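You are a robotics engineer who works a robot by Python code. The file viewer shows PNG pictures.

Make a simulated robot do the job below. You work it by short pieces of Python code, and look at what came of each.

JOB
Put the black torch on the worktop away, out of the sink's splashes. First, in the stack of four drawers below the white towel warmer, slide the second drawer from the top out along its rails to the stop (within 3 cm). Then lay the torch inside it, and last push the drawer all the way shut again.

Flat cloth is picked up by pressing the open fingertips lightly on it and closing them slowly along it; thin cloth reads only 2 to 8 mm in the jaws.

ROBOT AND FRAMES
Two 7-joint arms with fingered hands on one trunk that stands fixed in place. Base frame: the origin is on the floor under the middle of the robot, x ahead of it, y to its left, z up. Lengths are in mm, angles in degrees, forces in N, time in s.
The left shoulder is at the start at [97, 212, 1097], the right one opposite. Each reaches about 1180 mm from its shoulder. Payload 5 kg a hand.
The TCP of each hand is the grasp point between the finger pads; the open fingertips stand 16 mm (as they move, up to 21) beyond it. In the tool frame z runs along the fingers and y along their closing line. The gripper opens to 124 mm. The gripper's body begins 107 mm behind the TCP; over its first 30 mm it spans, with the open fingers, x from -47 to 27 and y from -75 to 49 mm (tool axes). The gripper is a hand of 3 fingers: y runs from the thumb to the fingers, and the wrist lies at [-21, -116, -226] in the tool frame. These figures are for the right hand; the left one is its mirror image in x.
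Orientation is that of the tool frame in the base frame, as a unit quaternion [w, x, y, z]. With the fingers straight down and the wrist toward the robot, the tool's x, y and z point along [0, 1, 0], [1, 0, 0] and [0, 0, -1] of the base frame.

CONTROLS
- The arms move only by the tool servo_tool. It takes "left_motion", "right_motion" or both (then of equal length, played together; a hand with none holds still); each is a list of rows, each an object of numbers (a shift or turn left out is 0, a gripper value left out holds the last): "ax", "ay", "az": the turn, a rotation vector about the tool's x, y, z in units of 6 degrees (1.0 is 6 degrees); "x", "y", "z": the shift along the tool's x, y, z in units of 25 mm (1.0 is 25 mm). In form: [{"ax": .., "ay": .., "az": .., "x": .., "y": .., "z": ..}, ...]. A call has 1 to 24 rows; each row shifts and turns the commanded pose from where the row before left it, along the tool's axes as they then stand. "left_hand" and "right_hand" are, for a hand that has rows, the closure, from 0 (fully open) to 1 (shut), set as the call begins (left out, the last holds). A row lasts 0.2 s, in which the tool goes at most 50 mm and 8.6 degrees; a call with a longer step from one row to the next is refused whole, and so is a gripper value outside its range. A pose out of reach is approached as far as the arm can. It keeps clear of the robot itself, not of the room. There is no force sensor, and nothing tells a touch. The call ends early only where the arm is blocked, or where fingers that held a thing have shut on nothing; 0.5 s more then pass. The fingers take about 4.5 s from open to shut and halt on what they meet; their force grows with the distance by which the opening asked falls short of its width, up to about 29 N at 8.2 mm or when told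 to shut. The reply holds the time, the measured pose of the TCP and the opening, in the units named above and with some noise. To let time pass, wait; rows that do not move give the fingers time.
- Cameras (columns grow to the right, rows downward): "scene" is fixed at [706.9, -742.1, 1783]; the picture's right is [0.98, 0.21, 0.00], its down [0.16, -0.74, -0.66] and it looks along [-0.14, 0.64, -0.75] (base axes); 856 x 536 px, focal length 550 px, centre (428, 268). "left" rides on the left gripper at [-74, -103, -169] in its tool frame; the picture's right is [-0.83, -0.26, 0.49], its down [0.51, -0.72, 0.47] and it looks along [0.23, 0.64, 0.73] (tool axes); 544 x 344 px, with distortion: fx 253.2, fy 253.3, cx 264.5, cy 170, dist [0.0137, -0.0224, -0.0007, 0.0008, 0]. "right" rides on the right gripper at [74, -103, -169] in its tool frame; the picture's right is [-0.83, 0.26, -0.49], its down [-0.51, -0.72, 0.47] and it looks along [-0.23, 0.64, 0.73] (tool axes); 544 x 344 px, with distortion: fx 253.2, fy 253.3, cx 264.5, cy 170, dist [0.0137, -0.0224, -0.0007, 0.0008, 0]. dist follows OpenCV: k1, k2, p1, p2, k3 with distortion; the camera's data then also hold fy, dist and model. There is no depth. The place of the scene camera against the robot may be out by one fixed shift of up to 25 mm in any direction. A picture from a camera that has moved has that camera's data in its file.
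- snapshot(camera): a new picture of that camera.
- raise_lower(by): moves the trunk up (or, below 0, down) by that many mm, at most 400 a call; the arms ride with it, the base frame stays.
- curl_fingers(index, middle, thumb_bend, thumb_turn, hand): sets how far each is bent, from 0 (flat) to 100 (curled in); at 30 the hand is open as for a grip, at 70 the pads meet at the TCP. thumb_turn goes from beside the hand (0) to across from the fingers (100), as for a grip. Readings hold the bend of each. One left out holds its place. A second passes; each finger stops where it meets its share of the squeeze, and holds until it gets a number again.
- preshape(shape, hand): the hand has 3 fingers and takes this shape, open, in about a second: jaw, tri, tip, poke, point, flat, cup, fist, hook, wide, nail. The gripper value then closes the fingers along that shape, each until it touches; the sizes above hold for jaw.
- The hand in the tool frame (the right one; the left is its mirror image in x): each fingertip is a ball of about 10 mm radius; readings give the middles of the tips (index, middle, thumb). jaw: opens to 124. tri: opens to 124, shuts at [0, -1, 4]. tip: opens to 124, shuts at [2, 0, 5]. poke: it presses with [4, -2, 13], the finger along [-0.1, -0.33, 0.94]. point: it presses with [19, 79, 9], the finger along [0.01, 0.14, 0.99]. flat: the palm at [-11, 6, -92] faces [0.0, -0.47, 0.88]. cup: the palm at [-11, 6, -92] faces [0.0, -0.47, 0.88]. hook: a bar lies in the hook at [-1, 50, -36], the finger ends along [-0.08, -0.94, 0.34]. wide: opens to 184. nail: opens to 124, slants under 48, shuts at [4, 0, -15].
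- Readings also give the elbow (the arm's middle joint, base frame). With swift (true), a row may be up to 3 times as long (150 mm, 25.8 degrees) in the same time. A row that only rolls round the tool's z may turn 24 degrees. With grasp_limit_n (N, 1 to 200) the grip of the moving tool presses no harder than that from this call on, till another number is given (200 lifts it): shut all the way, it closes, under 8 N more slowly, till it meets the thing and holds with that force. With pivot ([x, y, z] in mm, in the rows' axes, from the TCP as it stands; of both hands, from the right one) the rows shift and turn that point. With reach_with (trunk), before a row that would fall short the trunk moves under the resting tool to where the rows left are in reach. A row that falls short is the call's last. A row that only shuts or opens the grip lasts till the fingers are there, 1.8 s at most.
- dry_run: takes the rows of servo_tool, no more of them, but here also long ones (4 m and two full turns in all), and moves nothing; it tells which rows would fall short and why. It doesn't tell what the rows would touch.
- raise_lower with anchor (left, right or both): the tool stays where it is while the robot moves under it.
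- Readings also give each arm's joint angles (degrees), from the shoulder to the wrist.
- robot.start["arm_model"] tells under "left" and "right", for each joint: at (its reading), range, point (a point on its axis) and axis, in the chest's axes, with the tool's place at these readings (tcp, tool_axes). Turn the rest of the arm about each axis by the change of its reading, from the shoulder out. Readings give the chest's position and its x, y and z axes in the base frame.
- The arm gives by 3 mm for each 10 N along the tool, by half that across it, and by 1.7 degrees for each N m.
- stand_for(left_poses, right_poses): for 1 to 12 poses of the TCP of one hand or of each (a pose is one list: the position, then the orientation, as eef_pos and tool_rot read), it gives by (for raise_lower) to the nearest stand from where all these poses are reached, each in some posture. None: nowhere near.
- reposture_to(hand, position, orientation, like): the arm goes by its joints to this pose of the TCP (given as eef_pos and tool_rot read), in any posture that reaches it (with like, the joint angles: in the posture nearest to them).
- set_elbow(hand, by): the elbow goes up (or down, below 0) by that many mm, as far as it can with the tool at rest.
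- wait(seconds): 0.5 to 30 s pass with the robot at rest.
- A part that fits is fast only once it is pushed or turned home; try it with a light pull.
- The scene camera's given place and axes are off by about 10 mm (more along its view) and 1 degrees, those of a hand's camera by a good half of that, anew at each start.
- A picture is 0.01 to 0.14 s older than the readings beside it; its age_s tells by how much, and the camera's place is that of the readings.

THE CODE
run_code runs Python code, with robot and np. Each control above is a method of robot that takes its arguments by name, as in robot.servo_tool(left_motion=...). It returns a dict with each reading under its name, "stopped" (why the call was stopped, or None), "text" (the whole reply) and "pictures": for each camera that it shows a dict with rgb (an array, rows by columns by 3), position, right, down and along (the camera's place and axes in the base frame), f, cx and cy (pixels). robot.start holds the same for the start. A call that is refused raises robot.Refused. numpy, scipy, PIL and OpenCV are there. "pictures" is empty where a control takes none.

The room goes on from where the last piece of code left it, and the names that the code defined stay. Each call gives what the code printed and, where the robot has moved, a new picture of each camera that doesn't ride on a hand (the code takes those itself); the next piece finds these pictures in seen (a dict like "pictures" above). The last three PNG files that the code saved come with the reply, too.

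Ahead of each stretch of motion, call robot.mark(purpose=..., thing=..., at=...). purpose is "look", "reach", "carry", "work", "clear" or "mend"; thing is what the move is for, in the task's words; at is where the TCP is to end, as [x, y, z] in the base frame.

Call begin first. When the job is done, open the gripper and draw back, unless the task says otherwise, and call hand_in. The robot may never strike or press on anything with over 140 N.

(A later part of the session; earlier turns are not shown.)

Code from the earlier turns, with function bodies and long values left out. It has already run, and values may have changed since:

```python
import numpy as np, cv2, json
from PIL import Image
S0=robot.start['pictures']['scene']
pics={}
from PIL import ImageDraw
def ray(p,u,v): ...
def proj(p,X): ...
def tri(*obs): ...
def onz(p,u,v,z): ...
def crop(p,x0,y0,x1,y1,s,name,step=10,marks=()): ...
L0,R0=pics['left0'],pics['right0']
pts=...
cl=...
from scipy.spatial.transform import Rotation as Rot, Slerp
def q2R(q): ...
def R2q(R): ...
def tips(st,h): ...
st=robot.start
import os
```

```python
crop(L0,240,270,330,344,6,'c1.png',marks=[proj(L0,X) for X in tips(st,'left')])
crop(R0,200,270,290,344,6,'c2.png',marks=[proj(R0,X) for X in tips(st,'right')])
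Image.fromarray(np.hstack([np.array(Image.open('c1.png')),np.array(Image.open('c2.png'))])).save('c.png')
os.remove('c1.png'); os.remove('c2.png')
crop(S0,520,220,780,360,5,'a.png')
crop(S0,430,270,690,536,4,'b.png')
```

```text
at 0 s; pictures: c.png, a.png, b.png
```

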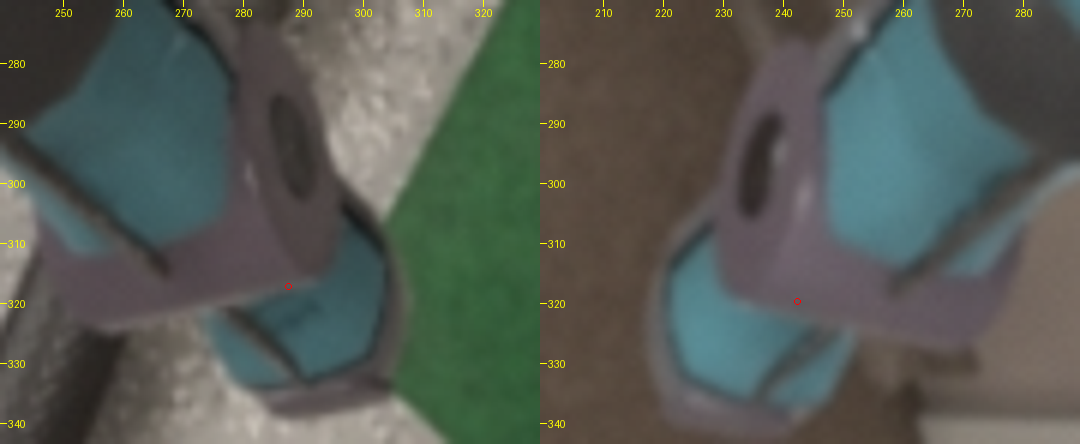

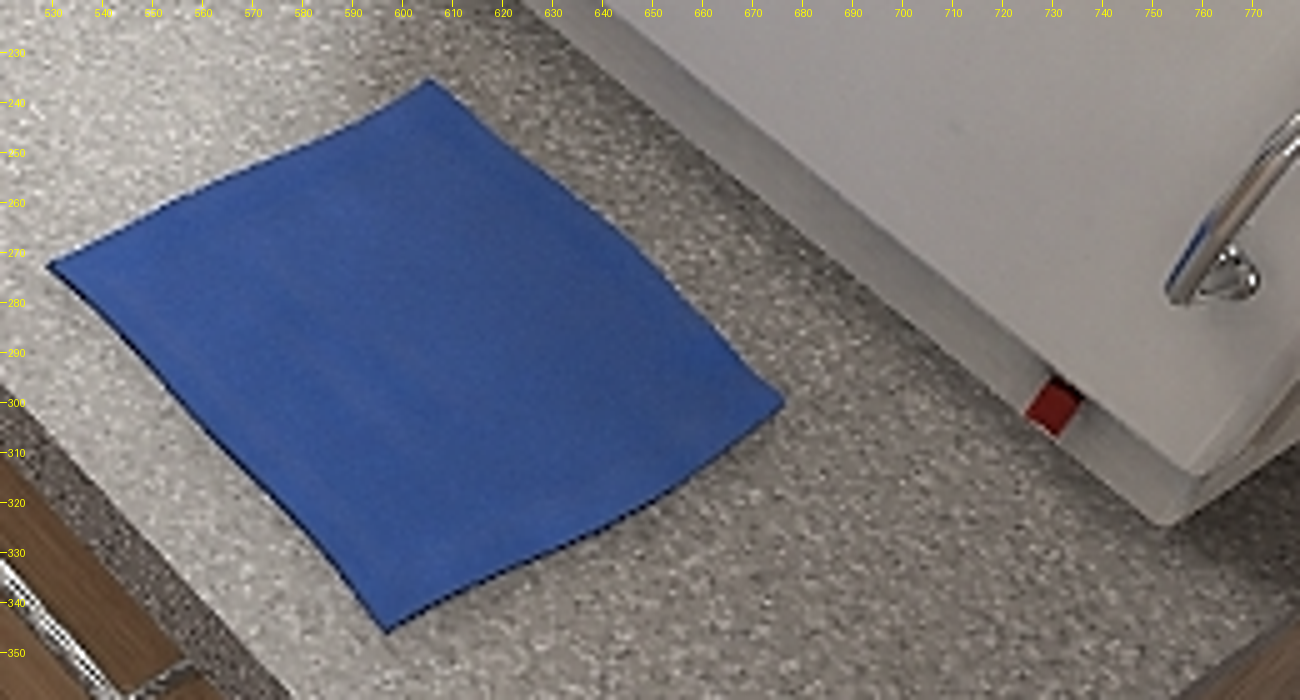

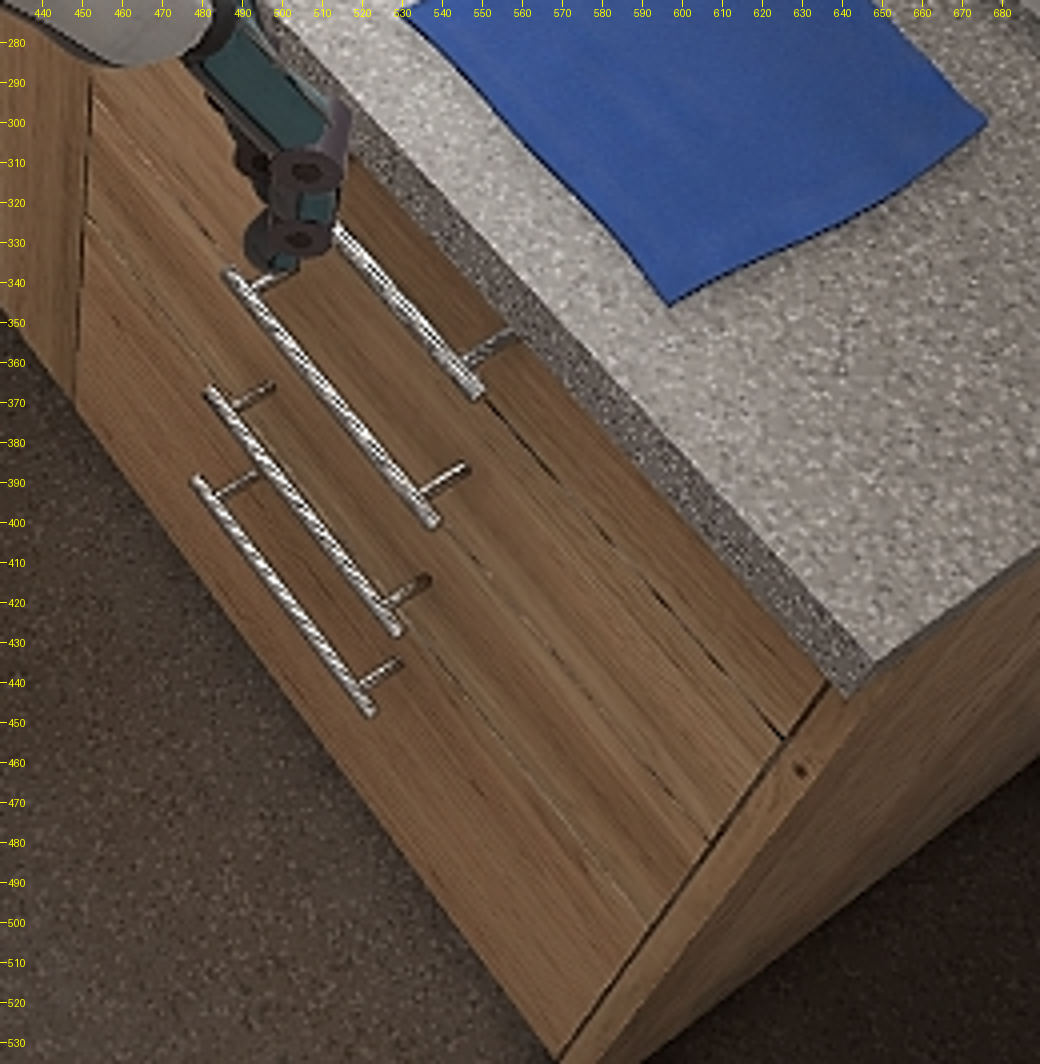

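```python
from scipy.optimize import least_squares
def corr(p,c):
    B=np.array([p['right'],p['down'],p['along']]).T
    q=dict(p); B2=B@Rot.from_rotvec(np.radians(c[3:6])).as_matrix()
    q['position']=np.array(p['position'])+B@c[:3]
    q['right'],q['down'],q['along']=B2.T
    return q
camof={'s0':'scene','left0':'left','right0':'right'}
P0=dict(th=45.,hn=480.,fn=520.,tL=-470.,tR=-665.,pL=-490.,pR=-645.,z1=810.,z2=680.,z3=550.,z4=420.,top=922.,cn=495.,ct=-890.,
        Ax=740,Ay=7,Bx=875,By=-135,Cx=1016,Cy=0,Dx=880,Dy=142,rx=1080,ry=-20,rz=935,wx=1100,wy=-50,
        tx=730,ty=250,tz=945,s1x=680,s1y=190,s2x=630,s2y=160,sz=950,vx=870,vy=230,vz=950)
def W(P,n,t,z):
    a=np.radians(P['th']);return np.array([n*np.cos(a)-t*np.sin(a),n*np.sin(a)+t*np.cos(a),z])
OBS=[]
def ob(f,*lst,s=0.6):
    for k,u,v in lst: OBS.append((f,k,u,v,s))
def hp(n,t,z): return lambda P:W(P,P[n],P[t],P[z])
ob(hp('hn','tR','z1'),('s0',548.8,368),('right0',126.5,170.5))
ob(hp('hn','tL','z1'),('right0',5.2,186.8))
ob(hp('hn','pR','z1'),('s0',544,361.8),('right0',115,171.8),s=1)
ob(hp('hn','pL','z1'),('right0',19,185),s=1)
ob(hp('hn','tL','z2'),('s0',486.3,337.3),('right0',20.8,214))
ob(hp('hn','tR','z2'),('s0',538.3,400.7),('right0',120.8,195.7))
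ob(hp('hn','pL','z2'),('s0',491,342.6),('right0',32,212),s=1)
ob(hp('hn','pR','z2'),('s0',532.8,394),('right0',111,197.5),s=1)
ob(hp('fn','pR','z2'),('s0',546,386.3),('right0',108.5,184),s=1)
ob(hp('fn','pL','z2'),('right0',29.8,197),s=1)
ob(hp('hn','tL','z3'),('s0',481.3,366.8),('right0',31.5,232.7))
ob(hp('hn','tR','z3'),('s0',529,427.5),('right0',116.5,214.2))
ob(hp('fn','pL','z3'),('s0',497.5,366),('right0',38.7,217),s=1)
ob(hp('fn','pR','z3'),('s0',536.5,414.3),('right0',105.8,203.3),s=1)
ob(hp('hn','tL','z4'),('s0',478.3,389),('right0',38.8,244.6))
ob(hp('hn','tR','z4'),('s0',522.5,447.5),('right0',114,226.2))
ob(hp('cn','ct','top'),('s0',648,435),('right0',229,135.3))
for k,(a,b,c) in {'A':((528.7,272.5),(23,124.5),(445,147.5)),'B':((597,346),(152.8,122),(472.5,42)),'C':((676.5,300),(131,50),(350.8,54)),'D':((605.5,235.3),(16,34.8),(315.7,134))}.items():
    ob((lambda k:lambda P:np.array([P[k+'x'],P[k+'y'],P['top']+2]))(k),('s0',*a),('right0',*b),('left0',*c))
ob(lambda P:np.array([P['rx'],P['ry'],P['rz']]),('s0',727.5,304.5),('right0',154,30),('left0',330.5,31),s=1.2)
ob(lambda P:np.array([P['wx'],P['wy'],P['top']]),('s0',752,325),('right0',173,35.3),s=1.2)
ob(lambda P:np.array([P['tx'],P['ty'],P['tz']]),('s0',527.7,176),('left0',280.3,251.7),s=1)
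ob(lambda P:np.array([P['s1x'],P['s1y'],P['sz']]),('s0',505,189.5),('left0',331,260.3),s=1.5)
ob(lambda P:np.array([P['s2x'],P['s2y'],P['sz']]),('s0',481.5,196),('left0',375,289),s=1.5)
TL=tips(robot.start,'left');TR=tips(robot.start,'right')
fix=lambda X:(lambda P:X)
ob(fix(TL[0]),('s0',548.3,130.5),('left0',250.5,157),s=1.2)
ob(fix(TL[1]),('left0',231.5,169.3),s=1.2)
ob(fix(TL[2]),('s0',479,118.5),s=1.2); ob(fix(TL[2]),('left0',290,319),s=2.5)
ob(fix(TR[0]),('right0',273.5,157.5),s=1.2)
ob(fix(TR[1]),('s0',498,330.5),('right0',293,169.5),s=1.2)
ob(fix(TR[2]),('s0',391,300),s=1.2); ob(fix(TR[2]),('right0',235,322),s=2.5)
def solve():
    keys=list(P0)
    def unpack(x):
        return {'scene':x[:6],'left':x[6:12],'right':x[12:18]},dict(zip(keys,x[18:]))
    def res(x):
        C,P=unpack(x); cp={k:corr(pics[k],C[camof[k]]) for k in camof}
        r=[(proj(cp[k],f(P))-(u,v))/s for f,k,u,v,s in OBS]
        r+= [C['scene']/[14,14,18,.7,.7,.7],C['left']/[3.5,3.5,5,.4,.4,.4],C['right']/[3.5,3.5,5,.4,.4,.4]]
        r+=[(x[18:]-np.array([P0[k] for k in keys]))/1000]
        return np.concatenate(r)
    s=least_squares(res,np.r_[np.zeros(18),[P0[k] for k in keys]])
    sd=np.sqrt(np.diag(np.linalg.inv(s.jac.T@s.jac)))
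    C,P=unpack(s.x)
    print('cost',s.cost,len(s.fun)); print({k:v.round(2).tolist() for k,v in C.items()})
    print({k:(round(float(P[k]),1),round(float(e),1)) for k,e in zip(keys,sd[18:])})
    for i,o in enumerate(OBS):
        if np.abs(s.fun[2*i:2*i+2]).max()>2: print('big',o[1:],s.fun[2*i:2*i+2].round(1))
    return C,P
C,P=solve()
Sc=corr(S0,C['scene']);Lc=corr(L0,C['left']);Rc=corr(R0,C['right'])
def NT(X):
    a=np.radians(P['th']);return np.array([X[0]*np.cos(a)+X[1]*np.sin(a),-X[0]*np.sin(a)+X[1]*np.cos(a),X[2]]).round(1)
def onn(p,u,v,n):
    o,d=ray(p,u,v);N=W(P,1,0,0);return o+d*(n-o@N)/(d@N)
for nm,uv in dict(g12R=(625.5,454),g23R=(607,480.5),g34R=(591.5,501),botR=(569,534),topR=(636.5,440),botL=(448,369),L=(452,290),g12=(551,370),g23=(548,409)).items():
    print(nm,NT(onn(Sc,*uv,P['fn'])))
print('handle2',W(P,P['hn'],(P['tL']+P['tR'])/2,P['z2']))
print('tail',onz(Sc,489,143,P['top']+15),'switch',onz(Sc,512,154,P['top']+35),'cup',onz(Sc,579,160,P['top']))
```

```text
cost 18.234141991396605 184
{'scene': [-4.46, -0.28, 0.26, -1.24, -0.51, -0.45], 'left': [-0.57, -1.05, 1.48, -0.29, -0.06, 0.14], 'right': [3.52, 0.02, 3.31, -0.34, 0.67, -0.07]}
{'th': (44.6, 0.3), 'hn': (483.0, 3.5), 'fn': (521.5, 3.8), 'tL': (-475.4, 2.7), 'tR': (-674.8, 2.6), 'pL': (-494.8, 2.7), 'pR': (-654.9, 2.7), 'z1': (795.2, 3.9), 'z2': (650.2, 5.1), 'z3': (506.5, 6.6), 'z4': (383.3, 8.1), 'top': (908.4, 2.5), 'cn': (484.0, 4.1), 'ct': (-897.2, 2.9), 'Ax': (745.8, 1.3), 'Ay': (3.5, 1.3), 'Bx': (887.0, 1.8), 'By': (-144.7, 1.3), 'Cx': (1037.4, 2.5), 'Cy': (-3.1, 1.6), 'Dx': (897.1, 2.0), 'Dy': (145.3, 1.7), 'rx': (1127.1, 3.7), 'ry': (-5.1, 2.4), 'rz': (927.1, 3.7), 'wx': (1175.6, 3.7), 'wy': (-32.9, 2.7), 'tx': (711.1, 2.3), 'ty': (280.8, 3.1), 'tz': (930.6, 4.9), 's1x': (665.7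, 2.2), 's1y': (213.4, 2.6), 's2x': (615.8, 1.8), 's2y': (180.0, 2.2), 'sz': (938.6, 4.4), 'vx': (870.0, 1000.0), 'vy': (230.0, 1000.0), 'vz': (950.0, 1000.0)}
g12R [ 521.5 -876.3  727.5]
g23R [ 521.5 -877.   579.9]
g34R [ 521.5 -875.6  436.7]
botR [ 521.5 -877.8  157.4]
topR [ 521.5 -877.7  798.2]
botL [ 521.5 -272.5  155.1]
L [ 521.5 -271.8  586.9]
g12 [ 521.5 -654.5  722. ]
g23 [ 521.5 -681.1  578.5]
handle2 [747.70018883 -70.36577204 650.20189312]
tail [602.8 395.  923.4] switch [665.7 338.1 943.4] cup [829.5 395.9 908.4]
at 0 s; pictures: none, as the robot has not moved
```

```python
N=W(P,1,0,0);T=W(P,0,1,0);Z=np.array([0,0,1.])
print('feet',onz(Sc,298,435,20),onz(Sc,321,385,20),'white thing',NT(onz(Rc,262,340,0)),'wall',NT(onz(Rc,235,275,0)),NT(onz(Rc,200,190,0)))
def pose(st,h): return np.array(st[h+'_eef_pos'],float),q2R(st[h+'_tool_rot'])
def rows_from(p,R,path):
    rows=[]
    for p2,R2 in path:
        d=R.T@(p2-p)/25; a=np.degrees(Rot.from_matrix(R.T@R2).as_rotvec())/6
        rows.append(dict(x=float(d[0]),y=float(d[1]),z=float(d[2]),ax=float(a[0]),ay=float(a[1]),az=float(a[2])))
        p,R=p2,R2
    return rows
def rowmax(rows): return max(25*np.linalg.norm([r['x'],r['y'],r['z']]) for r in rows),max(6*np.linalg.norm([r['ax'],r['ay'],r['az']]) for r in rows)
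def ease(n,k=3):
    v=np.array([min(1,(i+1)/(k+1),(n-i)/(k+1)) for i in range(n)]);return np.cumsum(v)/v.sum()
def bez(cps,s):
    from math import comb
    cps=np.array(cps,float);m=len(cps)-1;u=np.linspace(0,1,400)
    X=sum(comb(m,i)*(u**i*(1-u)**(m-i))[:,None]*cps[i] for i in range(m+1))
    L=np.r_[0,np.cumsum(np.linalg.norm(np.diff(X,axis=0),axis=1))]
    return np.array([np.interp(np.array(s)*L[-1],L,X[:,i]) for i in range(3)]).T
def mkpath(cps,Ra,Rb,n,k=3,r0=0,r1=1):
    s=ease(n,k);X=bez(cps,s);sl=Slerp([0,1],Rot.from_matrix([Ra,Rb]))
    return [(x,sl(float(np.clip((u-r0)/(r1-r0),0,1))).as_matrix()) for x,u in zip(X,s)]
def Rh(al):
    a=np.radians(al);z=N*np.cos(a)-Z*np.sin(a);y=N*np.sin(a)+Z*np.cos(a);return np.array([np.cross(y,z),y,z]).T
H=W(P,P['hn'],(P['tL']+P['tR'])/2,P['z2'])
p,R=pose(st,'right');print(NT(p))
Rg=Rh(15)
pre=H-Rg[:,2]*100
path=mkpath([p,W(P,230,-640,900),H-Rg[:,2]*260,pre],R,Rg,20)
rows=rows_from(p,R,path);print(rowmax(rows))
print(robot.dry_run(right_motion=rows)['text'])
rows2=rows_from(p,R,path+[(H,Rg),(H-N*250,Rg),(H-N*480,Rg)])
r=robot.dry_run(right_motion=rows2);print(r)
p,R=pose(st,'left');Rd=Rh(90)
G=np.array([657,338,925.])
r=robot.dry_run(left_motion=rows_from(p,R,[(G+Z*100,Rd),(G,Rd),(G+Z*100,Rd),(W(P,340,-400,1000),Rd),(W(P,340,-400,800),Rd),(W(P,340,-400,615),Rd)]));print(r['text'])
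```

```text
feet [ 111.5 -105.7   20. ] [123.3  86.4  20. ] white thing [ -192.4 -1235.2     0. ] wall [  153.6 -1219.8     0. ] [  682.9 -1197.4    -0. ]
[ 216.9 -678.8 1203.8]
(np.float64(35.393703741565616), np.float64(5.032427931802246))
right hand would fall short: row 11, 12, 13, 14, 15, 16, 17, 18, 19, 20 (row 11: joint 1, 3, 5 at its end (1 is at the shoulder); short by 28.0 mm and 4.0 degrees; another posture of the arm reaches the last pose; with reach_with the robot looks for a place from which the rows are in reach)
right fingertips at the last pose, as now bent (base frame): [[689.0, -115.0, 743.0], [707.0, -132.0, 743.0], [667.0, -149.0, 605.0]]
{'stopped': None, 'text': 'right hand would fall short: row 11, 12, 13, 14, 15, 16, 17, 18, 19, 20, 21, 22, 23 (row 11: joint 1, 3, 5 at its end (1 is at the shoulder); short by 28.0 mm and 4.0 degrees; another posture of the arm reaches the last pose; with reach_with the robot looks for a place from which the rows are in reach)\nright fingertips at the last pose, as now bent (base frame): [[416.0, -384.0, 717.0], [434.0, -401.0, 718.0], [394.0, -418.0, 579.0]]', 'right hand would fall short': 'row 11, 12, 13, 14, 15, 16, 17, 18, 19, 20, 21, 22, 23 (row 11: joint 1, 3, 5 at its end (1 is at the shoulder); short by 28.0 mm and 4.0 degrees; another posture of the arm reaches the last pose; with reach_with the robot looks for a place from which the rows are in reach)', 'right fingertips at the last pose, as now bent (base frame)': [[416.0, -384.0, 717.0], [434.0, -401.0, 718.0], [394.0, -418.0, 579.0]], 'pictures': {}}
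every row is in reach
left fingertips at the last pose, as now bent (base frame): [[579.0, -3.0, 611.0], [562.0, 15.0, 610.0], [471.0, -97.0, 613.0]]
at 0 s; pictures: scene
```

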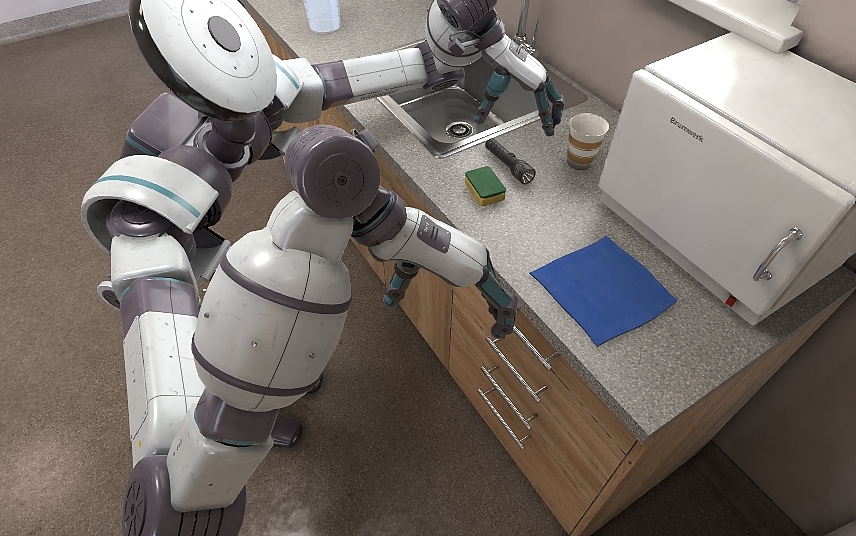

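```python
AM=robot.start['arm_model']
def rod(a,t):
    K=np.array([[0,-a[2],a[1]],[a[2],0,-a[0]],[-a[1],a[0],0]]);return np.eye(3)+np.sin(t)*K+(1-np.cos(t))*K@K
def chest(st): return np.array(st['chest position'],float),np.array(st['chest axes']).T
def fk(h,q,ch):
    m=AM[h];R=ch[1].copy();t=ch[0].copy();pts=[];axs=[]
    for i in range(7):
        a=np.array(m['axis'][i]);a=a/np.linalg.norm(a);p=np.array(m['point'][i])
        pts.append(R@p+t);axs.append(R@a)
        Ri=rod(a,np.radians(q[i]-m['at'][i]));t=t+R@(p-Ri@p);R=R@Ri
    return R@np.array(m['tcp'])+t,R@np.array(m['tool_axes']).T,np.array(pts),np.array(axs)
def ik(h,p,Rt,q0,ch,it=60):
    q=np.array(q0,float);rg=np.array(AM[h]['range'])
    for _ in range(it):
        x,R,pts,axs=fk(h,q,ch)
        e=np.r_[(p-x)/300,Rot.from_matrix(Rt@R.T).as_rotvec()]
        if np.linalg.norm(e)<1e-3: break
        J=np.vstack([np.cross(axs,x-pts).T/300,axs.T]);free=np.ones(7)
        for _ in range(3):
            Jf=J*free;dq=np.degrees(Jf.T@np.linalg.solve(Jf@Jf.T+1e-4*np.eye(6),e))
            bad=((q<=rg[:,0]+1e-6)&(dq<0))|((q>=rg[:,1]-1e-6)&(dq>0))
            if not bad.any():break
            free[bad]=0
        dq*=min(1,15/max(1e-9,np.abs(dq).max()));q=np.clip(q+dq,rg[:,0],rg[:,1])
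    return q,np.linalg.norm(e),pts
def sim(h,path,st,q=None,show=1,ch=None):
    ch=ch or chest(st);q=np.array(st[h+'_joint angles']) if q is None else q
    for i,(p,R) in enumerate(path):
        q,e,pts=ik(h,p,R,q,ch)
        if show and (i%show==0 or i==len(path)-1): print(i,q.round(0),round(e,3),'elb',NT(pts[3]).round(),'wr',NT(pts[5]).round(),'tcp',NT(p).round())
    return q
np.set_printoptions(suppress=True,linewidth=200)
ch=chest(st)
print(fk('right',st['right_joint angles'],ch)[:2])
sim('right',path,st,show=2)
rng=np.random.default_rng(0)
def allsol(h,p,R,ch,n=40):
    rg=np.array(AM[h]['range']);out=[]
    for _ in range(n):
        q,e,pts=ik(h,p,R,rng.uniform(rg[:,0],rg[:,1]),ch,100)
        if e<2e-3: out.append((q,pts))
    out.sort(key=lambda a:(a[0][5]>0,a[0][2]))
    return out
for al in (15,):
  for d in (0,450):
    print('al',al,'d',d)
    for q,pts in allsol('right',H-N*d,Rh(al),ch): print(q.round(),pts[3].round())
```

```text
(array([ 630.88645437, -329.09215261, 1203.58882763]), array([[ 0.00016886,  0.99999419,  0.00267965],
       [ 0.99999995, -0.00025109,  0.00033382],
       [ 0.00039244,  0.00267957, -0.99999411]]))
0 [ 117.   59.  -32.  117. -103.  113. -136.] 0.001 elb [-170. -689. 1089.] wr [ 115. -611. 1418.] tcp [ 217. -678. 1195.]
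2 [ 108.   65.  -28.  124. -104.  102. -136.] 0.0 elb [-221. -675. 1059.] wr [  94. -602. 1361.] tcp [ 219. -672. 1151.]
4 [  88.   77.  -21.  133. -107.   78. -136.] 0.0 elb [-320. -630. 1048.] wr [  63. -591. 1267.] tcp [ 222. -661. 1081.]
6 [  67.   95.  -22.  139. -120.   43. -125.] 0.0 elb [-405. -568. 1139.] wr [  36. -582. 1167.] tcp [ 226. -649. 1012.]
8 [  71.   98.  -44.  142. -158.   25. -100.] 0.0 elb [-417. -555. 1148.] wr [  17. -576. 1065.] tcp [ 232. -635.  942.]
10 [ 170.  102. -147.  141. -164.   20. -112.] 0.108 elb [-436. -530. 1020.] wr [   4. -573.  996.] tcp [ 242. -620.  874.]
12 [ 170.  105. -147.  140. -164.   14. -116.] 0.381 elb [-444. -515. 1005.] wr [  -6. -580.  988.] tcp [ 258. -604.  807.]
14 [ 170.  104. -147.  138. -164.    8. -119.] 0.654 elb [-443. -518. 1008.] wr [  -6. -590.  986.] tcp [ 288. -589.  745.]
16 [ 170.  100. -147.  137. -164.    3. -119.] 0.905 elb [-429. -540. 1032.] wr [   8. -603.  994.] tcp [ 338. -578.  697.]
18 [ 170.   96. -147.  135. -164.   -1. -120.] 1.041 elb [-414. -559. 1056.] wr [  22. -614. 1002.] tcp [ 378. -575.  679.]
19 [ 170.   95. -147.  135. -164.   -1. -120.] 1.066 elb [-410. -564. 1062.] wr [  26. -618. 1003.] tcp [ 386. -575.  676.]
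al 15 d 0
[  88.   46. -102.   90. -108.  -60.  168.] [ 376. -532.  875.]
[  86.   46.  -99.   90. -109.  -58.  169.] [ 368. -533.  868.]
[  81.   47.  -92.   90. -114.  -55.  170.] [ 349. -535.  850.]
[  77.   47.  -86.   90. -118.  -52.  172.] [ 333. -535.  834.]
[  77.   47.  -86.   90. -118.  -52.  172.] [ 333. -535.  834.]
[  56.   41.  -53.   90. -145.  -39. -172.] [ 249. -503.  749.]
[  56.   41.  -53.   90. -146.  -39. -172.] [ 249. -503.  748.]
[  56.   41.  -53.   90. -146.  -39. -172.] [ 249. -503.  748.]
[  56.   41.  -53.   90. -146.  -39. -171.] [ 248. -503.  747.]
[  56.   41.  -53.   90. -146.  -39. -171.] [ 248. -503.  747.]
[  56.   41.  -53.   90. -146.  -39. -171.] [ 247. -502.  746.]
[  55.   41.  -52.   90. -147.  -39. -171.] [ 247. -502.  746.]
[  55.   41.  -52.   90. -147.  -39. -171.] [ 246. -501.  746.]
[  37.   13.   -8.   90.  137.  -42. -116.] [ 148. -311.  631.]
[  37.    9.   -4.   90.  130.  -45. -112.] [ 145. -284.  625.]
[  37.    8.   -3.   90.  129.  -45. -112.] [ 145. -279.  625.]
[ 45. -22.  34.  90.  89. -78. -99.] [203. -47. 659.]
[ 46. -23.  34.  90.  89. -79. -99.] [204. -44. 660.]
[ 46. -23.  34.  90.  89. -79. -99.] [204. -45. 660.]
[ 79.  47. -88.  90.  64.  53.  -9.] [ 340. -535.  841.]
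[ 65.  45. -68.  90.  49.  45.  -1.] [ 288. -525.  789.]
[ 65.  45. -68.  90.  49.  44.  -1.] [ 286. -524.  787.]
[ 43.  28. -27.  90.  -7.  34.  38.] [ 182. -422.  675.]
[ 40.  22. -19.  90. -23.  36.  50.] [ 164. -381.  654.]
[ 44. -20.  30.  90. -88.  75.  81.] [193. -63. 651.]
[ 46. -23.  34.  90. -91.  78.  81.] [204. -45. 660.]
al 15 d 450
[  -1.   75.  -24.  101. -143.  -77. -171.] [  40. -669.  966.]
[ -10.   63.   -5.  101. -156.  -70. -159.] [ -32. -637.  919.]
[ -10.   57.    1.  101. -164.  -68. -152.] [ -64. -612.  890.]
[ -65.  110.   15.  101. -118. -101.  169.] [ 257. -658. 1032.]
[ -65.  109.   15.  101. -118. -101.  169.] [ 255. -659. 1032.]
[  -4.   32.   20.  101.  164.  -68. -123.] [-130. -475.  767.]
[ 18.   1.  48. 101. 126. -92. -90.] [ -29. -247.  635.]
[  36.  -10.   70.  101.  110. -113.  -78.] [ 116. -159.  621.]
[  37.  -10.   71.  101.  110. -113.  -78.] [ 122. -157.  621.]
[  38.  -11.   72.  101.  109. -114.  -78.] [ 129. -155.  622.]
[  38.  -11.   72.  101.  109. -115.  -78.] [ 130. -155.  622.]
[ 103.   78. -146.  101.   56.   94.   -7.] [ 196. -674. 1023.]
[  83.   81. -122.  101.   52.   89.   -3.] [ 159. -679. 1014.]
[ 16.  80. -47. 101.  43.  81.   4.] [  84. -678.  988.]
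[  1.  76. -28. 101.  38.  78.   8.] [  49. -671.  971.]
[ -5.  72. -17. 101.  33.  75.  12.] [  18. -662.  954.]
[ -6.  71. -15. 101.  32.  74.  13.] [  11. -659.  949.]
[ -9.  66.  -8. 101.  26.  71.  19.] [ -20. -644.  928.]
[ -9.  49.   7. 101.   6.  67.  37.] [ -96. -576.  853.]
[ -7.  40.  14. 101.  -6.  66.  48.] [-121. -524.  806.]
[-66. 108.  17. 101.  61. 100. -11.] [ 248. -662. 1031.]
[ -3.  31.  20. 101. -17.  68.  58.] [-131. -469.  763.]
[ -2.  28.  23. 101. -22.  70.  62.] [-131. -446.  746.]
[  2.  21.  28. 101. -30.  73.  70.] [-123. -399.  714.]
[ 12.   7.  42. 101. -47.  85.  85.] [ -68. -289.  653.]
[ 13.   6.  43. 101. -48.  86.  86.] [ -62. -283.  650.]
[ 39. -11.  73. 101. -71. 115. 102.] [ 134. -153.  622.]
at 0 s; pictures: none, as the robot has not moved
```

```python
Rg=Rh(15);pre=H-Rg[:,2]*100
q0=np.array(st['right_joint angles'])
qg,e,pts=ik('right',pre,Rg,[48,52,-45,100,35,45,8],ch);print(qg.round(),e,pts[3])
n=18;s=ease(n,2)
pj=[fk('right',q0+(qg-q0)*u,ch)[:2] for u in s]
for x,R_ in pj: print(NT(x),(np.array([N,T,Z])@R_[:,2]).round(2),(np.array([N,T,Z])@R_[:,1]).round(2))
p,R=pose(st,'right')
pj=[(x,Rot.from_matrix(R_).as_matrix()) for x,R_ in pj]
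rows=rows_from(p,R,pj);print(rowmax(rows))
print(robot.dry_run(right_motion=rows)['text'])
sim('right',pj,st,show=2)
```

```text
[ 47.  51. -47. 100.  36.  41.   8.] 2.6164865411742026e-05 [ 181.93549207 -566.0807811   785.98319398]
[ 229.4 -667.8 1187.9] [ 0.01  0.08 -1.  ] [ 0.71 -0.7  -0.04]
[ 249.4 -646.6 1158.8] [ 0.03  0.23 -0.97] [ 0.72 -0.68 -0.15]
[ 273.6 -611.5 1121.7] [ 0.04  0.47 -0.88] [ 0.7  -0.64 -0.32]
[ 292.  -575.8 1093.8] [ 0.04  0.69 -0.72] [ 0.66 -0.56 -0.5 ]
[ 306.6 -543.1 1074.9] [ 0.06  0.86 -0.51] [ 0.59 -0.44 -0.67]
[ 319.2 -516.6 1063.5] [ 0.09  0.96 -0.26] [ 0.5  -0.27 -0.82]
[ 331.4 -498.8 1056.9] [0.15 0.99 0.01] [ 0.38 -0.05 -0.92]
[ 344.4 -490.7 1051.5] [0.24 0.93 0.26] [ 0.25  0.2  -0.95]
[ 358.4 -492.3 1043.5] [0.36 0.81 0.46] [ 0.11  0.45 -0.88]
[ 373.1 -502.1 1029.4] [0.5  0.63 0.59] [-0.02  0.69 -0.72]
[ 387.5 -517.8 1006.5] [0.64 0.43 0.63] [-0.12  0.87 -0.48]
[ 400.1 -536.5  973.3] [0.77 0.24 0.59] [-0.17  0.97 -0.16]
[ 409.3 -554.9  929.3] [0.88 0.07 0.47] [-0.17  0.97  0.18]
[ 413.6 -570.1  875.6] [ 0.96 -0.04  0.29] [-0.12  0.85  0.51]
[ 411.8 -579.5  813.8] [ 0.99 -0.09  0.09] [-0.02  0.64  0.77]
[ 402.8 -581.5  746.4] [ 0.99 -0.07 -0.1 ] [0.12 0.34 0.93]
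[ 392.7 -578.2  699.7] [ 0.98 -0.03 -0.21] [0.21 0.12 0.97]
[ 386.4 -575.1  676.1] [ 0.97 -0.   -0.26] [ 0.26 -0.    0.97]
(np.float64(68.00949009924102), np.float64(21.92295212806047))
every row is in reach
right fingertips at the last pose, as now bent (base frame): [[689.0, -115.0, 743.0], [707.0, -132.0, 744.0], [667.0, -149.0, 605.0]]
0 [ 117.   57.  -32.  115. -101.  114. -133.] 0.0 elb [-156. -692. 1085.] wr [ 129. -619. 1416.] tcp [ 229. -668. 1188.]
2 [ 107.   54.  -29.  114.  -88.  109. -118.] 0.0 elb [-137. -690. 1031.] wr [ 169. -656. 1349.] tcp [ 274. -612. 1122.]
4 [ 95.  51. -27. 112. -72. 103. -98.] 0.0 elb [-127. -677.  966.] wr [ 208. -691. 1257.] tcp [ 307. -543. 1075.]
6 [ 85.  49. -27. 110. -56.  94. -77.] 0.0 elb [-132. -656.  909.] wr [ 233. -712. 1154.] tcp [ 331. -499. 1057.]
8 [ 76.  48. -28. 108. -41.  83. -57.] 0.0 elb [-149. -630.  862.] wr [ 244. -720. 1044.] tcp [ 358. -492. 1044.]
10 [ 67.  47. -30. 106. -25.  71. -38.] 0.0 elb [-175. -601.  824.] wr [ 241. -712.  932.] tcp [ 388. -518. 1006.]
12 [ 58.  47. -33. 104.  -9.  60. -19.] 0.0 elb [-205. -570.  796.] wr [ 222. -688.  821.] tcp [ 409. -555.  929.]
14 [ 50.  47. -36. 102.   8.  49.  -2.] 0.0 elb [-237. -536.  775.] wr [ 187. -649.  717.] tcp [ 412. -580.  814.]
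16 [ 43.  47. -38. 101.  23.  40.  13.] 0.0 elb [-266. -507.  762.] wr [ 148. -606.  638.] tcp [ 393. -578.  700.]
17 [ 41.  47. -39. 100.  26.  38.  16.] 0.0 elb [-271. -500.  760.] wr [ 139. -596.  623.] tcp [ 386. -575.  676.]
at 0 s; pictures: scene
```

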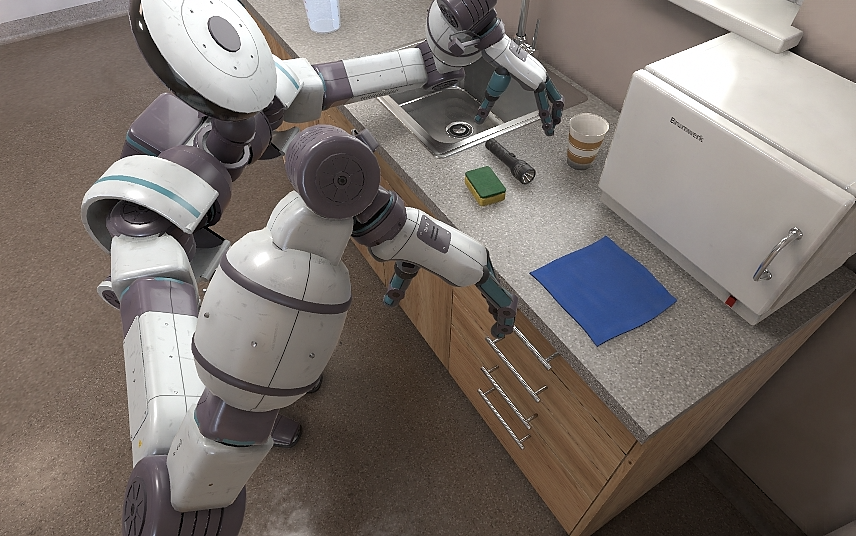

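```python
def Ryp(yaw,al,roll=0):
    a=np.radians(al);w=np.radians(yaw);n=np.array([np.cos(w),np.sin(w),0])
    z=n*np.cos(a)-Z*np.sin(a);y=n*np.sin(a)+Z*np.cos(a);return np.array([np.cross(y,z),y,z]).T@rod(Z,np.radians(roll))
def sm(u,a,b):
    u=np.clip((u-a)/(b-a),0,1);return u
def cand(bump,t1,n1,n=24):
    s=ease(n,2);X=bez([p,W(P,n1,t1,900),pre-Rg[:,2]*50+Z*20,pre],s);sl=Slerp([0,1],Rot.from_matrix([R,Rg]))
    return [(x,Rot.from_rotvec(np.radians(np.array(bump,float))*np.sin(np.pi*u)).as_matrix()@sl(min(u,1)).as_matrix()) for x,u in zip(X,s)]
out=[]
for bz in (0,15,25,35):
  for bn in (0,15,25):
    for t1,n1 in ((-640,280),(-720,280),(-780,250)):
        pa=cand(Z*bz+N*bn,t1,n1);q=q0.copy();Q=[];E=0
        for x,R_ in pa:
            q,e,pts=ik('right',x,R_,q,ch,20);Q.append(q);E=max(E,e)
        Q=np.array(Q);rows=rows_from(p,R,pa)
        tot=sum(6*np.linalg.norm([r['ax'],r['ay'],r['az']]) for r in rows)
        d=robot.dry_run(right_motion=rows)['text'][:30] if E<.01 else ''
        print(bz,bn,t1,'E',round(E,3),'minj6',Q[:,5].min().round(),'maxdq',np.abs(np.diff(Q,axis=0)).max().round(),'tot',round(tot),np.round(rowmax(rows),1),Q[-1].round(),d)
```

```text
0 0 -640 E 0.001 minj6 -36.0 maxdq 21.0 tot 86 [25.9  3.9] [  38.   44.  -32.  100. -164.  -36. -157.] every row is in reach
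right fi
0 0 -720 E 0.001 minj6 -36.0 maxdq 15.0 tot 86 [26.2  3.9] [  38.   44.  -32.  100. -164.  -36. -157.] every row is in reach
right fi
0 0 -780 E 0.001 minj6 -36.0 maxdq 27.0 tot 86 [26.9  3.9] [  38.   44.  -32.  100. -164.  -36. -157.] every row is in reach
right fi
0 15 -640 E 0.001 minj6 -36.0 maxdq 15.0 tot 91 [25.9  5. ] [  38.   44.  -32.  100. -164.  -36. -157.] every row is in reach
right fi
0 15 -720 E 0.001 minj6 -36.0 maxdq 12.0 tot 91 [26.2  5. ] [  38.   44.  -32.  100. -164.  -36. -157.] every row is in reach
right fi
0 15 -780 E 0.001 minj6 -36.0 maxdq 19.0 tot 91 [26.9  5. ] [  38.   44.  -32.  100. -164.  -36. -157.] every row is in reach
right fi
0 25 -640 E 0.001 minj6 -36.0 maxdq 11.0 tot 100 [25.9  6. ] [  38.   44.  -32.  100. -164.  -36. -157.] every row is in reach
right fi
0 25 -720 E 0.001 minj6 -36.0 maxdq 10.0 tot 100 [26.2  6. ] [  38.   44.  -32.  100. -164.  -36. -157.] every row is in reach
right fi
0 25 -780 E 0.001 minj6 -36.0 maxdq 11.0 tot 100 [26.9  6. ] [  38.   44.  -32.  100. -164.  -36. -157.] every row is in reach
right fi
15 0 -640 E 0.001 minj6 -40.0 maxdq 12.0 tot 91 [25.9  5.2] [  45.   50.  -44.  100. -148.  -40. -169.] every row is in reach
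right fi
15 0 -720 E 0.008 minj6 -41.0 maxdq 125.0 tot 91 [26.2  5.2] [  47.   51.  -48.  100. -144.  -41. -172.] right hand would fall short: r
15 0 -780 E 0.095 minj6 -41.0 maxdq 75.0 tot 91 [26.9  5.2] [  47.   51.  -48.  100. -144.  -41. -172.] 
15 15 -640 E 0.288 minj6 -75.0 maxdq 49.0 tot 97 [25.9  5.1] [ -66.  130.   42.   92. -106.  -75. -172.] 
15 15 -720 E 0.288 minj6 -75.0 maxdq 56.0 tot 97 [26.2  5.1] [ -66.  130.   42.   92. -106.  -75. -172.] 
15 15 -780 E 0.26 minj6 -37.0 maxdq 64.0 tot 97 [26.9  5.1] [  40.   47.  -37.  100. -156.  -37. -163.] 
15 25 -640 E 0.164 minj6 -38.0 maxdq 61.0 tot 106 [25.9  5.8] [  42.   48.  -41.  100. -152.  -38. -166.] 
15 25 -720 E 0.369 minj6 -38.0 maxdq 57.0 tot 106 [26.2  5.8] [  42.   48.  -40.  100. -152.  -38. -166.] 
15 25 -780 E 0.443 minj6 -37.0 maxdq 57.0 tot 106 [26.9  5.8] [  40.   46.  -37.  100. -157.  -37. -162.] 
25 0 -640 E 0.138 minj6 -41.0 maxdq 231.0 tot 100 [25.9  6.3] [  47.   51.  -48.  100. -144.  -41. -172.] 
25 0 -720 E 0.154 minj6 -41.0 maxdq 220.0 tot 100 [26.2  6.3] [  47.   51.  -48.  100. -144.  -41. -172.] 
25 0 -780 E 0.354 minj6 -47.0 maxdq 137.0 tot 100 [26.9  6.3] [  47.   51.  -48.  100. -144.  -41. -172.] 
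25 15 -640 E 0.43 minj6 -41.0 maxdq 75.0 tot 106 [25.9  6.2] [  47.   51.  -48.  100. -144.  -41. -172.] 
25 15 -720 E 0.666 minj6 -37.0 maxdq 75.0 tot 106 [26.2  6.2] [  39.   46.  -36.  100. -159.  -37. -161.] 
25 15 -780 E 0.718 minj6 -38.0 maxdq 74.0 tot 106 [26.9  6.2] [  42.   48.  -39.  100. -154.  -38. -165.] 
25 25 -640 E 0.623 minj6 -37.0 maxdq 56.0 tot 114 [25.9  6.5] [  39.   45.  -35.  100. -159.  -37. -161.] 
25 25 -720 E 0.835 minj6 -37.0 maxdq 64.0 tot 114 [26.2  6.5] [  40.   46.  -37.  100. -156.  -37. -163.] 
25 25 -780 E 0.954 minj6 -37.0 maxdq 65.0 tot 114 [26.9  6.5] [  39.   45.  -35.  100. -159.  -37. -160.] 
35 0 -640 E 0.581 minj6 -75.0 maxdq 71.0 tot 112 [25.9  7.5] [ -66.  130.   42.   92. -106.  -75. -172.] 
35 0 -720 E 0.626 minj6 -55.0 maxdq 147.0 tot 112 [26.2  7.5] [  47.   51.  -48.  100. -144.  -41. -172.] 
35 0 -780 E 0.859 minj6 -75.0 maxdq 45.0 tot 112 [26.9  7.5] [ -66.  130.   42.   92. -106.  -75. -172.] 
35 15 -640 E 1.369 minj6 -37.0 maxdq 78.0 tot 117 [25.9  7.4] [  40.   46.  -37.  100. -157.  -37. -162.] 
35 15 -720 E 1.575 minj6 -39.0 maxdq 57.0 tot 117 [26.2  7.4] [  43.   49.  -42.  100. -151.  -39. -167.] 
35 15 -780 E 1.836 minj6 -40.0 maxdq 97.0 tot 117 [26.9  7.4] [  45.   50.  -44.  100. -148.  -40. -169.] 
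35 25 -640 E 1.668 minj6 -39.0 maxdq 73.0 tot 125 [25.9  7.7] [  43.   48.  -41.  100. -152.  -39. -166.] 
35 25 -720 E 1.773 minj6 -39.0 maxdq 103.0 tot 125 [26.2  7.7] [  43.   49.  -42.  100. -151.  -39. -167.] 
35 25 -780 E 2.612 minj6 78.0 maxdq 31.0 tot 125 [26.9  7.7] [  -8.  -23.   19.  134.  -95.  111. -172.]
at 0 s; pictures: scene
```

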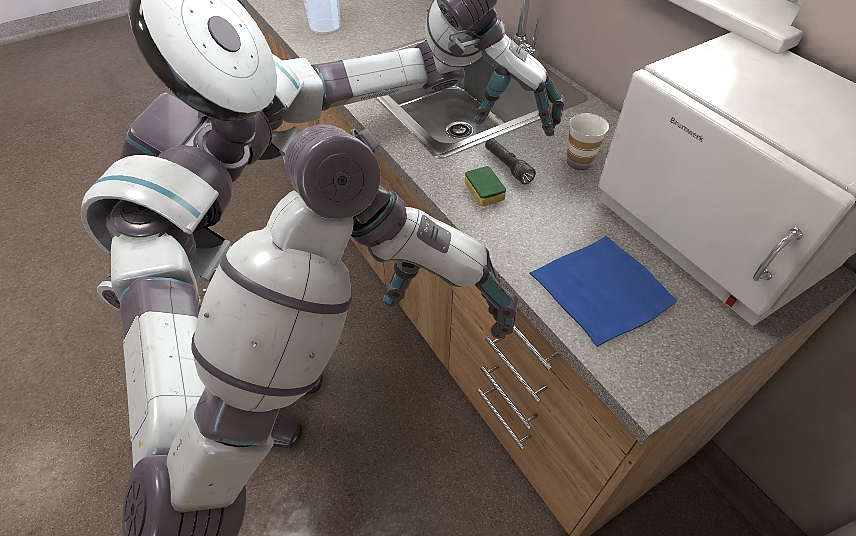

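```python
for al in (10,15,25):
    Rg=Rh(al);pre=H-Rg[:,2]*100
    for bn,t1 in ((0,-680),(15,-680)):
        pa=cand(N*bn,t1,280,n=18)
        full=pa+[(H,Rg),(H-N*200,Rg),(H-N*400,Rg),(H-N*500,Rg),(H-N*200,Rg),(H+N*25,Rg)]
        print(al,bn,np.round(rowmax(rows_from(p,R,pa)),1),robot.dry_run(right_motion=rows_from(p,R,full))['text'].split('\n')[0])
    q=sim('right',pa,st,show=0)
    sim('right',[(H-N*d,Rg) for d in range(0,501,50)],st,q=q,show=2)
```

```text
10 0 [36.2  5.6] every row is in reach
10 15 [36.2  7.1] every row is in reach
0 [  48.   33.  -40.   87. -164.  -42. -160.] 0.0 elb [-166. -475.  701.] wr [ 241. -596.  575.] tcp [ 483. -575.  650.]
2 [  39.   42.  -35.   94. -162.  -46. -160.] 0.0 elb [-255. -470.  728.] wr [ 141. -596.  575.] tcp [ 383. -575.  650.]
4 [  29.   50.  -31.   98. -159.  -52. -161.] 0.0 elb [-333. -464.  772.] wr [  41. -596.  575.] tcp [ 283. -575.  650.]
6 [  17.   57.  -25.  100. -155.  -61. -162.] 0.0 elb [-396. -460.  829.] wr [ -59. -596.  575.] tcp [ 183. -575.  650.]
8 [   4.   64.  -20.  100. -151.  -72. -164.] 0.0 elb [-438. -462.  892.] wr [-159. -596.  575.] tcp [  83. -575.  650.]
10 [  -8.   70.  -15.   96. -148.  -85. -166.] 0.0 elb [-460. -469.  949.] wr [-259. -596.  575.] tcp [ -17. -575.  650.]
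15 0 [35.7  5.3] every row is in reach
15 15 [35.7  6.8] every row is in reach
0 [  49.   36.  -41.   90. -163.  -35. -159.] 0.0 elb [-178. -486.  712.] wr [ 235. -596.  597.] tcp [ 483. -575.  650.]
2 [  39.   44.  -36.   97. -161.  -40. -160.] 0.0 elb [-267. -480.  742.] wr [ 135. -596.  597.] tcp [ 383. -575.  650.]
4 [  28.   52.  -30.  102. -158.  -46. -161.] 0.0 elb [-344. -473.  789.] wr [  35. -596.  597.] tcp [ 283. -575.  650.]
6 [  16.   60.  -25.  103. -154.  -56. -163.] 0.0 elb [-405. -469.  850.] wr [ -65. -596.  597.] tcp [ 183. -575.  650.]
8 [   2.   68.  -19.  102. -150.  -68. -166.] 0.0 elb [-444. -474.  918.] wr [-165. -596.  597.] tcp [  83. -575.  650.]
10 [ -13.   74.  -13.   99. -146.  -81. -168.] 0.0 elb [-459. -487.  980.] wr [-265. -596.  597.] tcp [ -17. -575.  650.]
25 0 [34.9  4.8] every row is in reach
25 15 [34.9  6.3] every row is in reach
0 [  50.   40.  -42.   96. -163.  -22. -157.] 0.0 elb [-194. -509.  734.] wr [ 230. -596.  640.] tcp [ 483. -575.  650.]
2 [  40.   48.  -36.  103. -161.  -27. -158.] 0.0 elb [-284. -500.  767.] wr [ 130. -596.  640.] tcp [ 383. -575.  650.]
4 [  27.   57.  -29.  107. -157.  -34. -160.] 0.0 elb [-361. -488.  819.] wr [  30. -596.  640.] tcp [ 283. -575.  650.]
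6 [  12.   65.  -21.  109. -153.  -45. -163.] 0.0 elb [-420. -483.  888.] wr [ -70. -596.  640.] tcp [ 183. -575.  650.]
8 [  -7.   73.  -12.  108. -147.  -58. -167.] 0.0 elb [-451. -492.  967.] wr [-170. -596.  640.] tcp [  83. -575.  650.]
10 [ -33.   81.    2.  104. -141.  -74. -172.] 0.0 elb [-452. -514. 1036.] wr [-270. -596.  640.] tcp [ -17. -575.  650.]
at 0 s; pictures: scene
```

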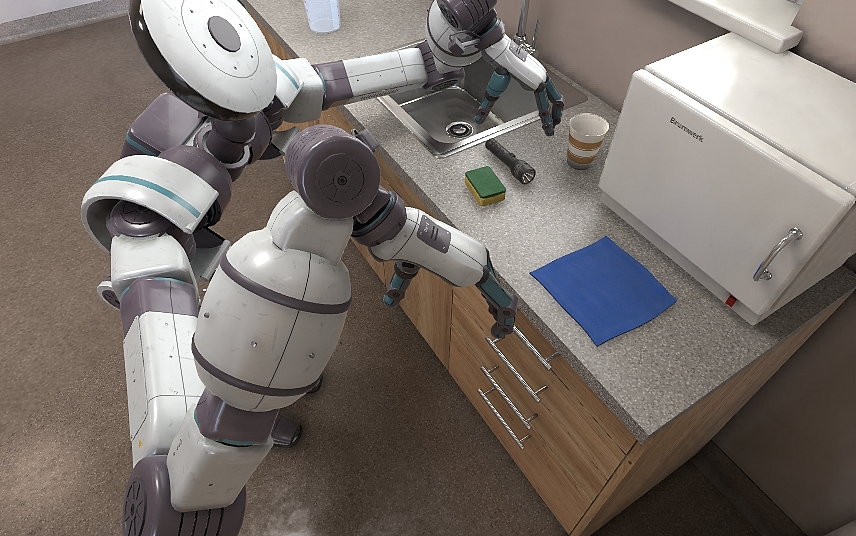

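```python
Rg=Rh(10);pre=H-Rg[:,2]*100
p,R=pose(st,'right')
pa=cand(N*10,-680,280,n=20);rows=rows_from(p,R,pa);print(rowmax(rows))
d=robot.dry_run(right_motion=rows_from(p,R,pa+[(H,Rg),(H-N*480,Rg),(H+N*20,Rg)]))['text'];print(d)
assert d.startswith('every')
CMD={'left':pose(st,'left'),'right':pose(st,'right')}
def go(h,path,grip=None,**kw):
    global st
    rows=rows_from(*CMD[h],path);a={h+'_motion':rows}
    if grip is not None:a[h+'_hand']=grip
    st=robot.servo_tool(**a,**kw);CMD[h]=path[-1]
    x,R_=pose(st,h)
    print(h,'t',st['time_s'],'stopped',st['stopped'],'pos',x,'NT',NT(x),'err NT',NT(x-path[-1][0]),'rot err',np.degrees(Rot.from_matrix(path[-1][1].T@R_).as_rotvec()).round(1),'gap',st[h+'_finger_gap'],'q',st[h+'_joint angles'],'elbow',NT(st[h+'_elbow']))
    return st
def snap(c,name,s=2):
    p=robot.snapshot(camera=c)['pictures'][c];pics[name]=p
    if s: Image.fromarray(p['rgb']).resize((p['rgb'].shape[1]*s,p['rgb'].shape[0]*s),Image.LANCZOS).save(name+'.png')
    return corr(p,C[c])
robot.mark(purpose='reach',thing='handle of the second drawer from the top',at=[float(v) for v in H])
go('right',pa,0.6);print(st['text'])
R1=snap('right','right1')
for k in ('tL','pL','pR','tR'): print(k,proj(R1,W(P,P['hn'],P[k],P['z2'])),proj(R1,W(P,P['fn'],P[k],P['z2'])))
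```

```text
(np.float64(32.179597076711445), np.float64(5.786999136008273))
every row is in reach
right fingertips at the last pose, as now bent (base frame): [[768.0, -38.0, 719.0], [786.0, -55.0, 720.0], [755.0, -63.0, 578.0]]
right t 5.7 stopped None pos [ 675.3 -138.4  666.8] NT [ 383.7 -572.7  666.8] err NT [-0.8  2.4 -0.8] rot err [-0.1  0.2 -0.1] gap 49.7 q [38.9, 42.6, -35.0, 96.3, -160.6, -44.2, -160.5] elbow [-261.  -472.7  733.4]
time_s: 5.7
left_eef_pos: [664.6, 219.8, 1116.0]
left_tool_rot: [0.0, 0.707, 0.707, 0.0]
left_finger_gap: 123.8
left_shape: jaw
left_bend: [30.0, 30.0, 30.0, 97.0]
left_fingertips: [[-9.8, 70.6, 4.1], [16.6, 70.1, 4.7], [-0.1, -73.0, 2.1]]
left_joint angles: [111.3, 47.0, -36.3, 121.4, 66.1, -114.8, 53.0]
left_elbow: [434.1, 546.8, 1044.5]
right_eef_pos: [675.3, -138.4, 666.8]
right_tool_rot: [0.248, 0.294, 0.707, 0.594]
right_finger_gap: 49.7
right_shape: jaw
right_bend: [54.0, 54.0, 54.0, 100.0]
right_fingertips: [[8.5, 34.5, 4.7], [-16.3, 34.8, 5.4], [-0.3, -35.4, 4.1]]
right_joint angles: [38.9, 42.6, -35.0, 96.3, -160.6, -44.2, -160.5]
right_elbow: [146.1, -519.8, 733.4]
right joints allow a turn about the tool's z of: [70.0, -20.0]
trunk travel left (down, up): [-286.0, 277.0]
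chest position: [80.4, 0.9, 1108.8]
chest axes: [[0.813, 0.0, -0.5823], [-0.0001, 1.0, -0.0001], [0.5823, 0.0001, 0.813]]
tL [133.94824287 207.96837481] [133.19920751 215.18849734]
pL [152.05517794 216.91486514] [149.32443599 223.03607611]
pR [279.62962293 279.91593808] [264.85354298 279.20437272]
tR [293.16848841 286.60822057] [277.30740089 285.26628867]
at 6 s; pictures: scene, right1.png
```

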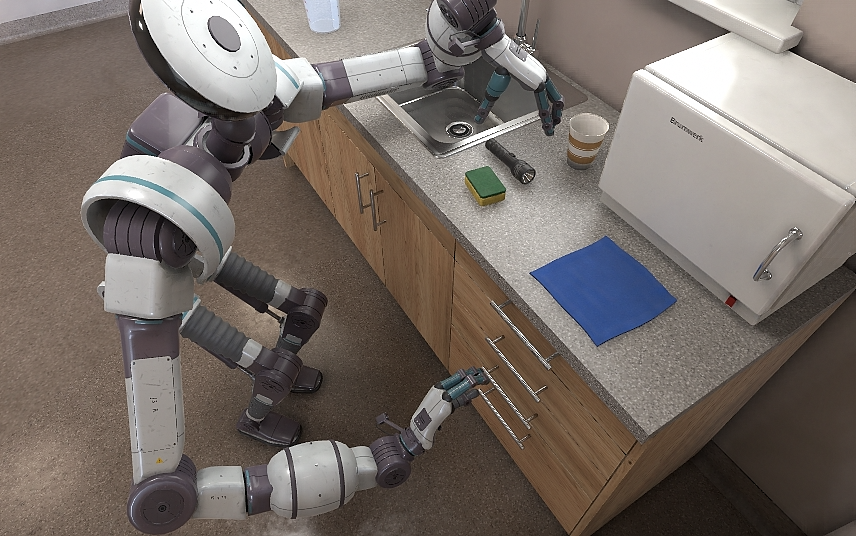

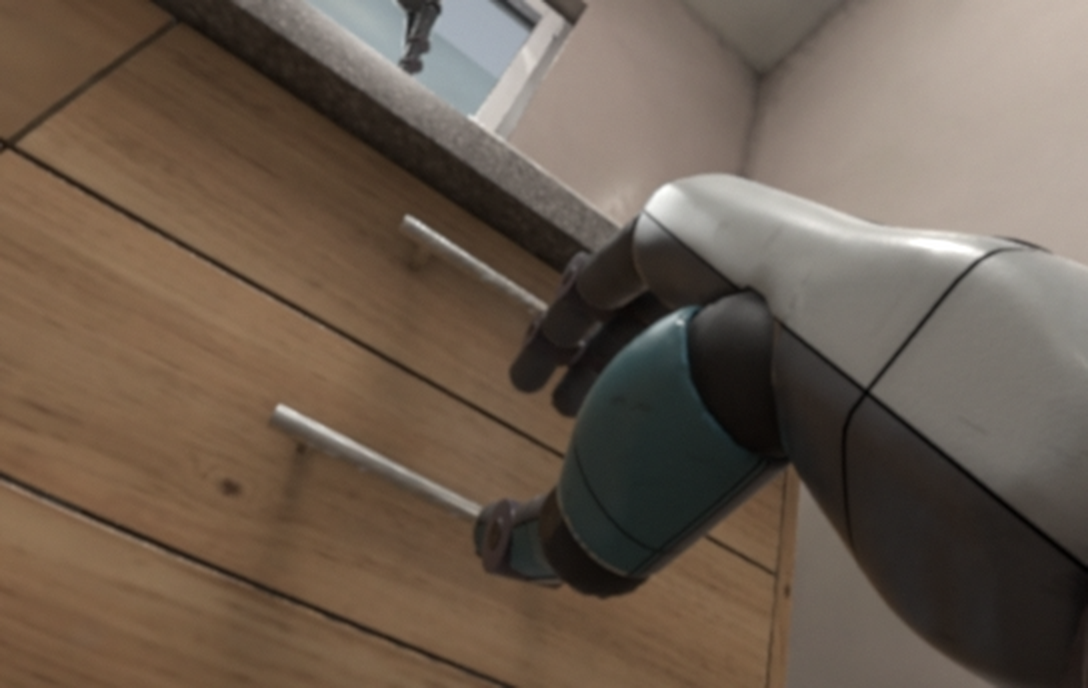

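```python
S1=seen['scene'];pics['s1']=S1;st1=st
crop(pics['right1'],120,90,300,280,6,'a.png',marks=[proj(R1,X) for X in tips(st,'right')])
crop(S1,440,290,570,420,8,'b.png',marks=[proj(Sc,X) for X in tips(st,'right')])
o,d=ray(Sc,275,372);X=o+d*(-120-o[1])/d[1];print('knee',X,NT(X))
```

```text
knee [ 141.00512891 -120.          479.29302569] [  16.1 -184.5  479.3]
at 6 s; pictures: a.png, b.png
```

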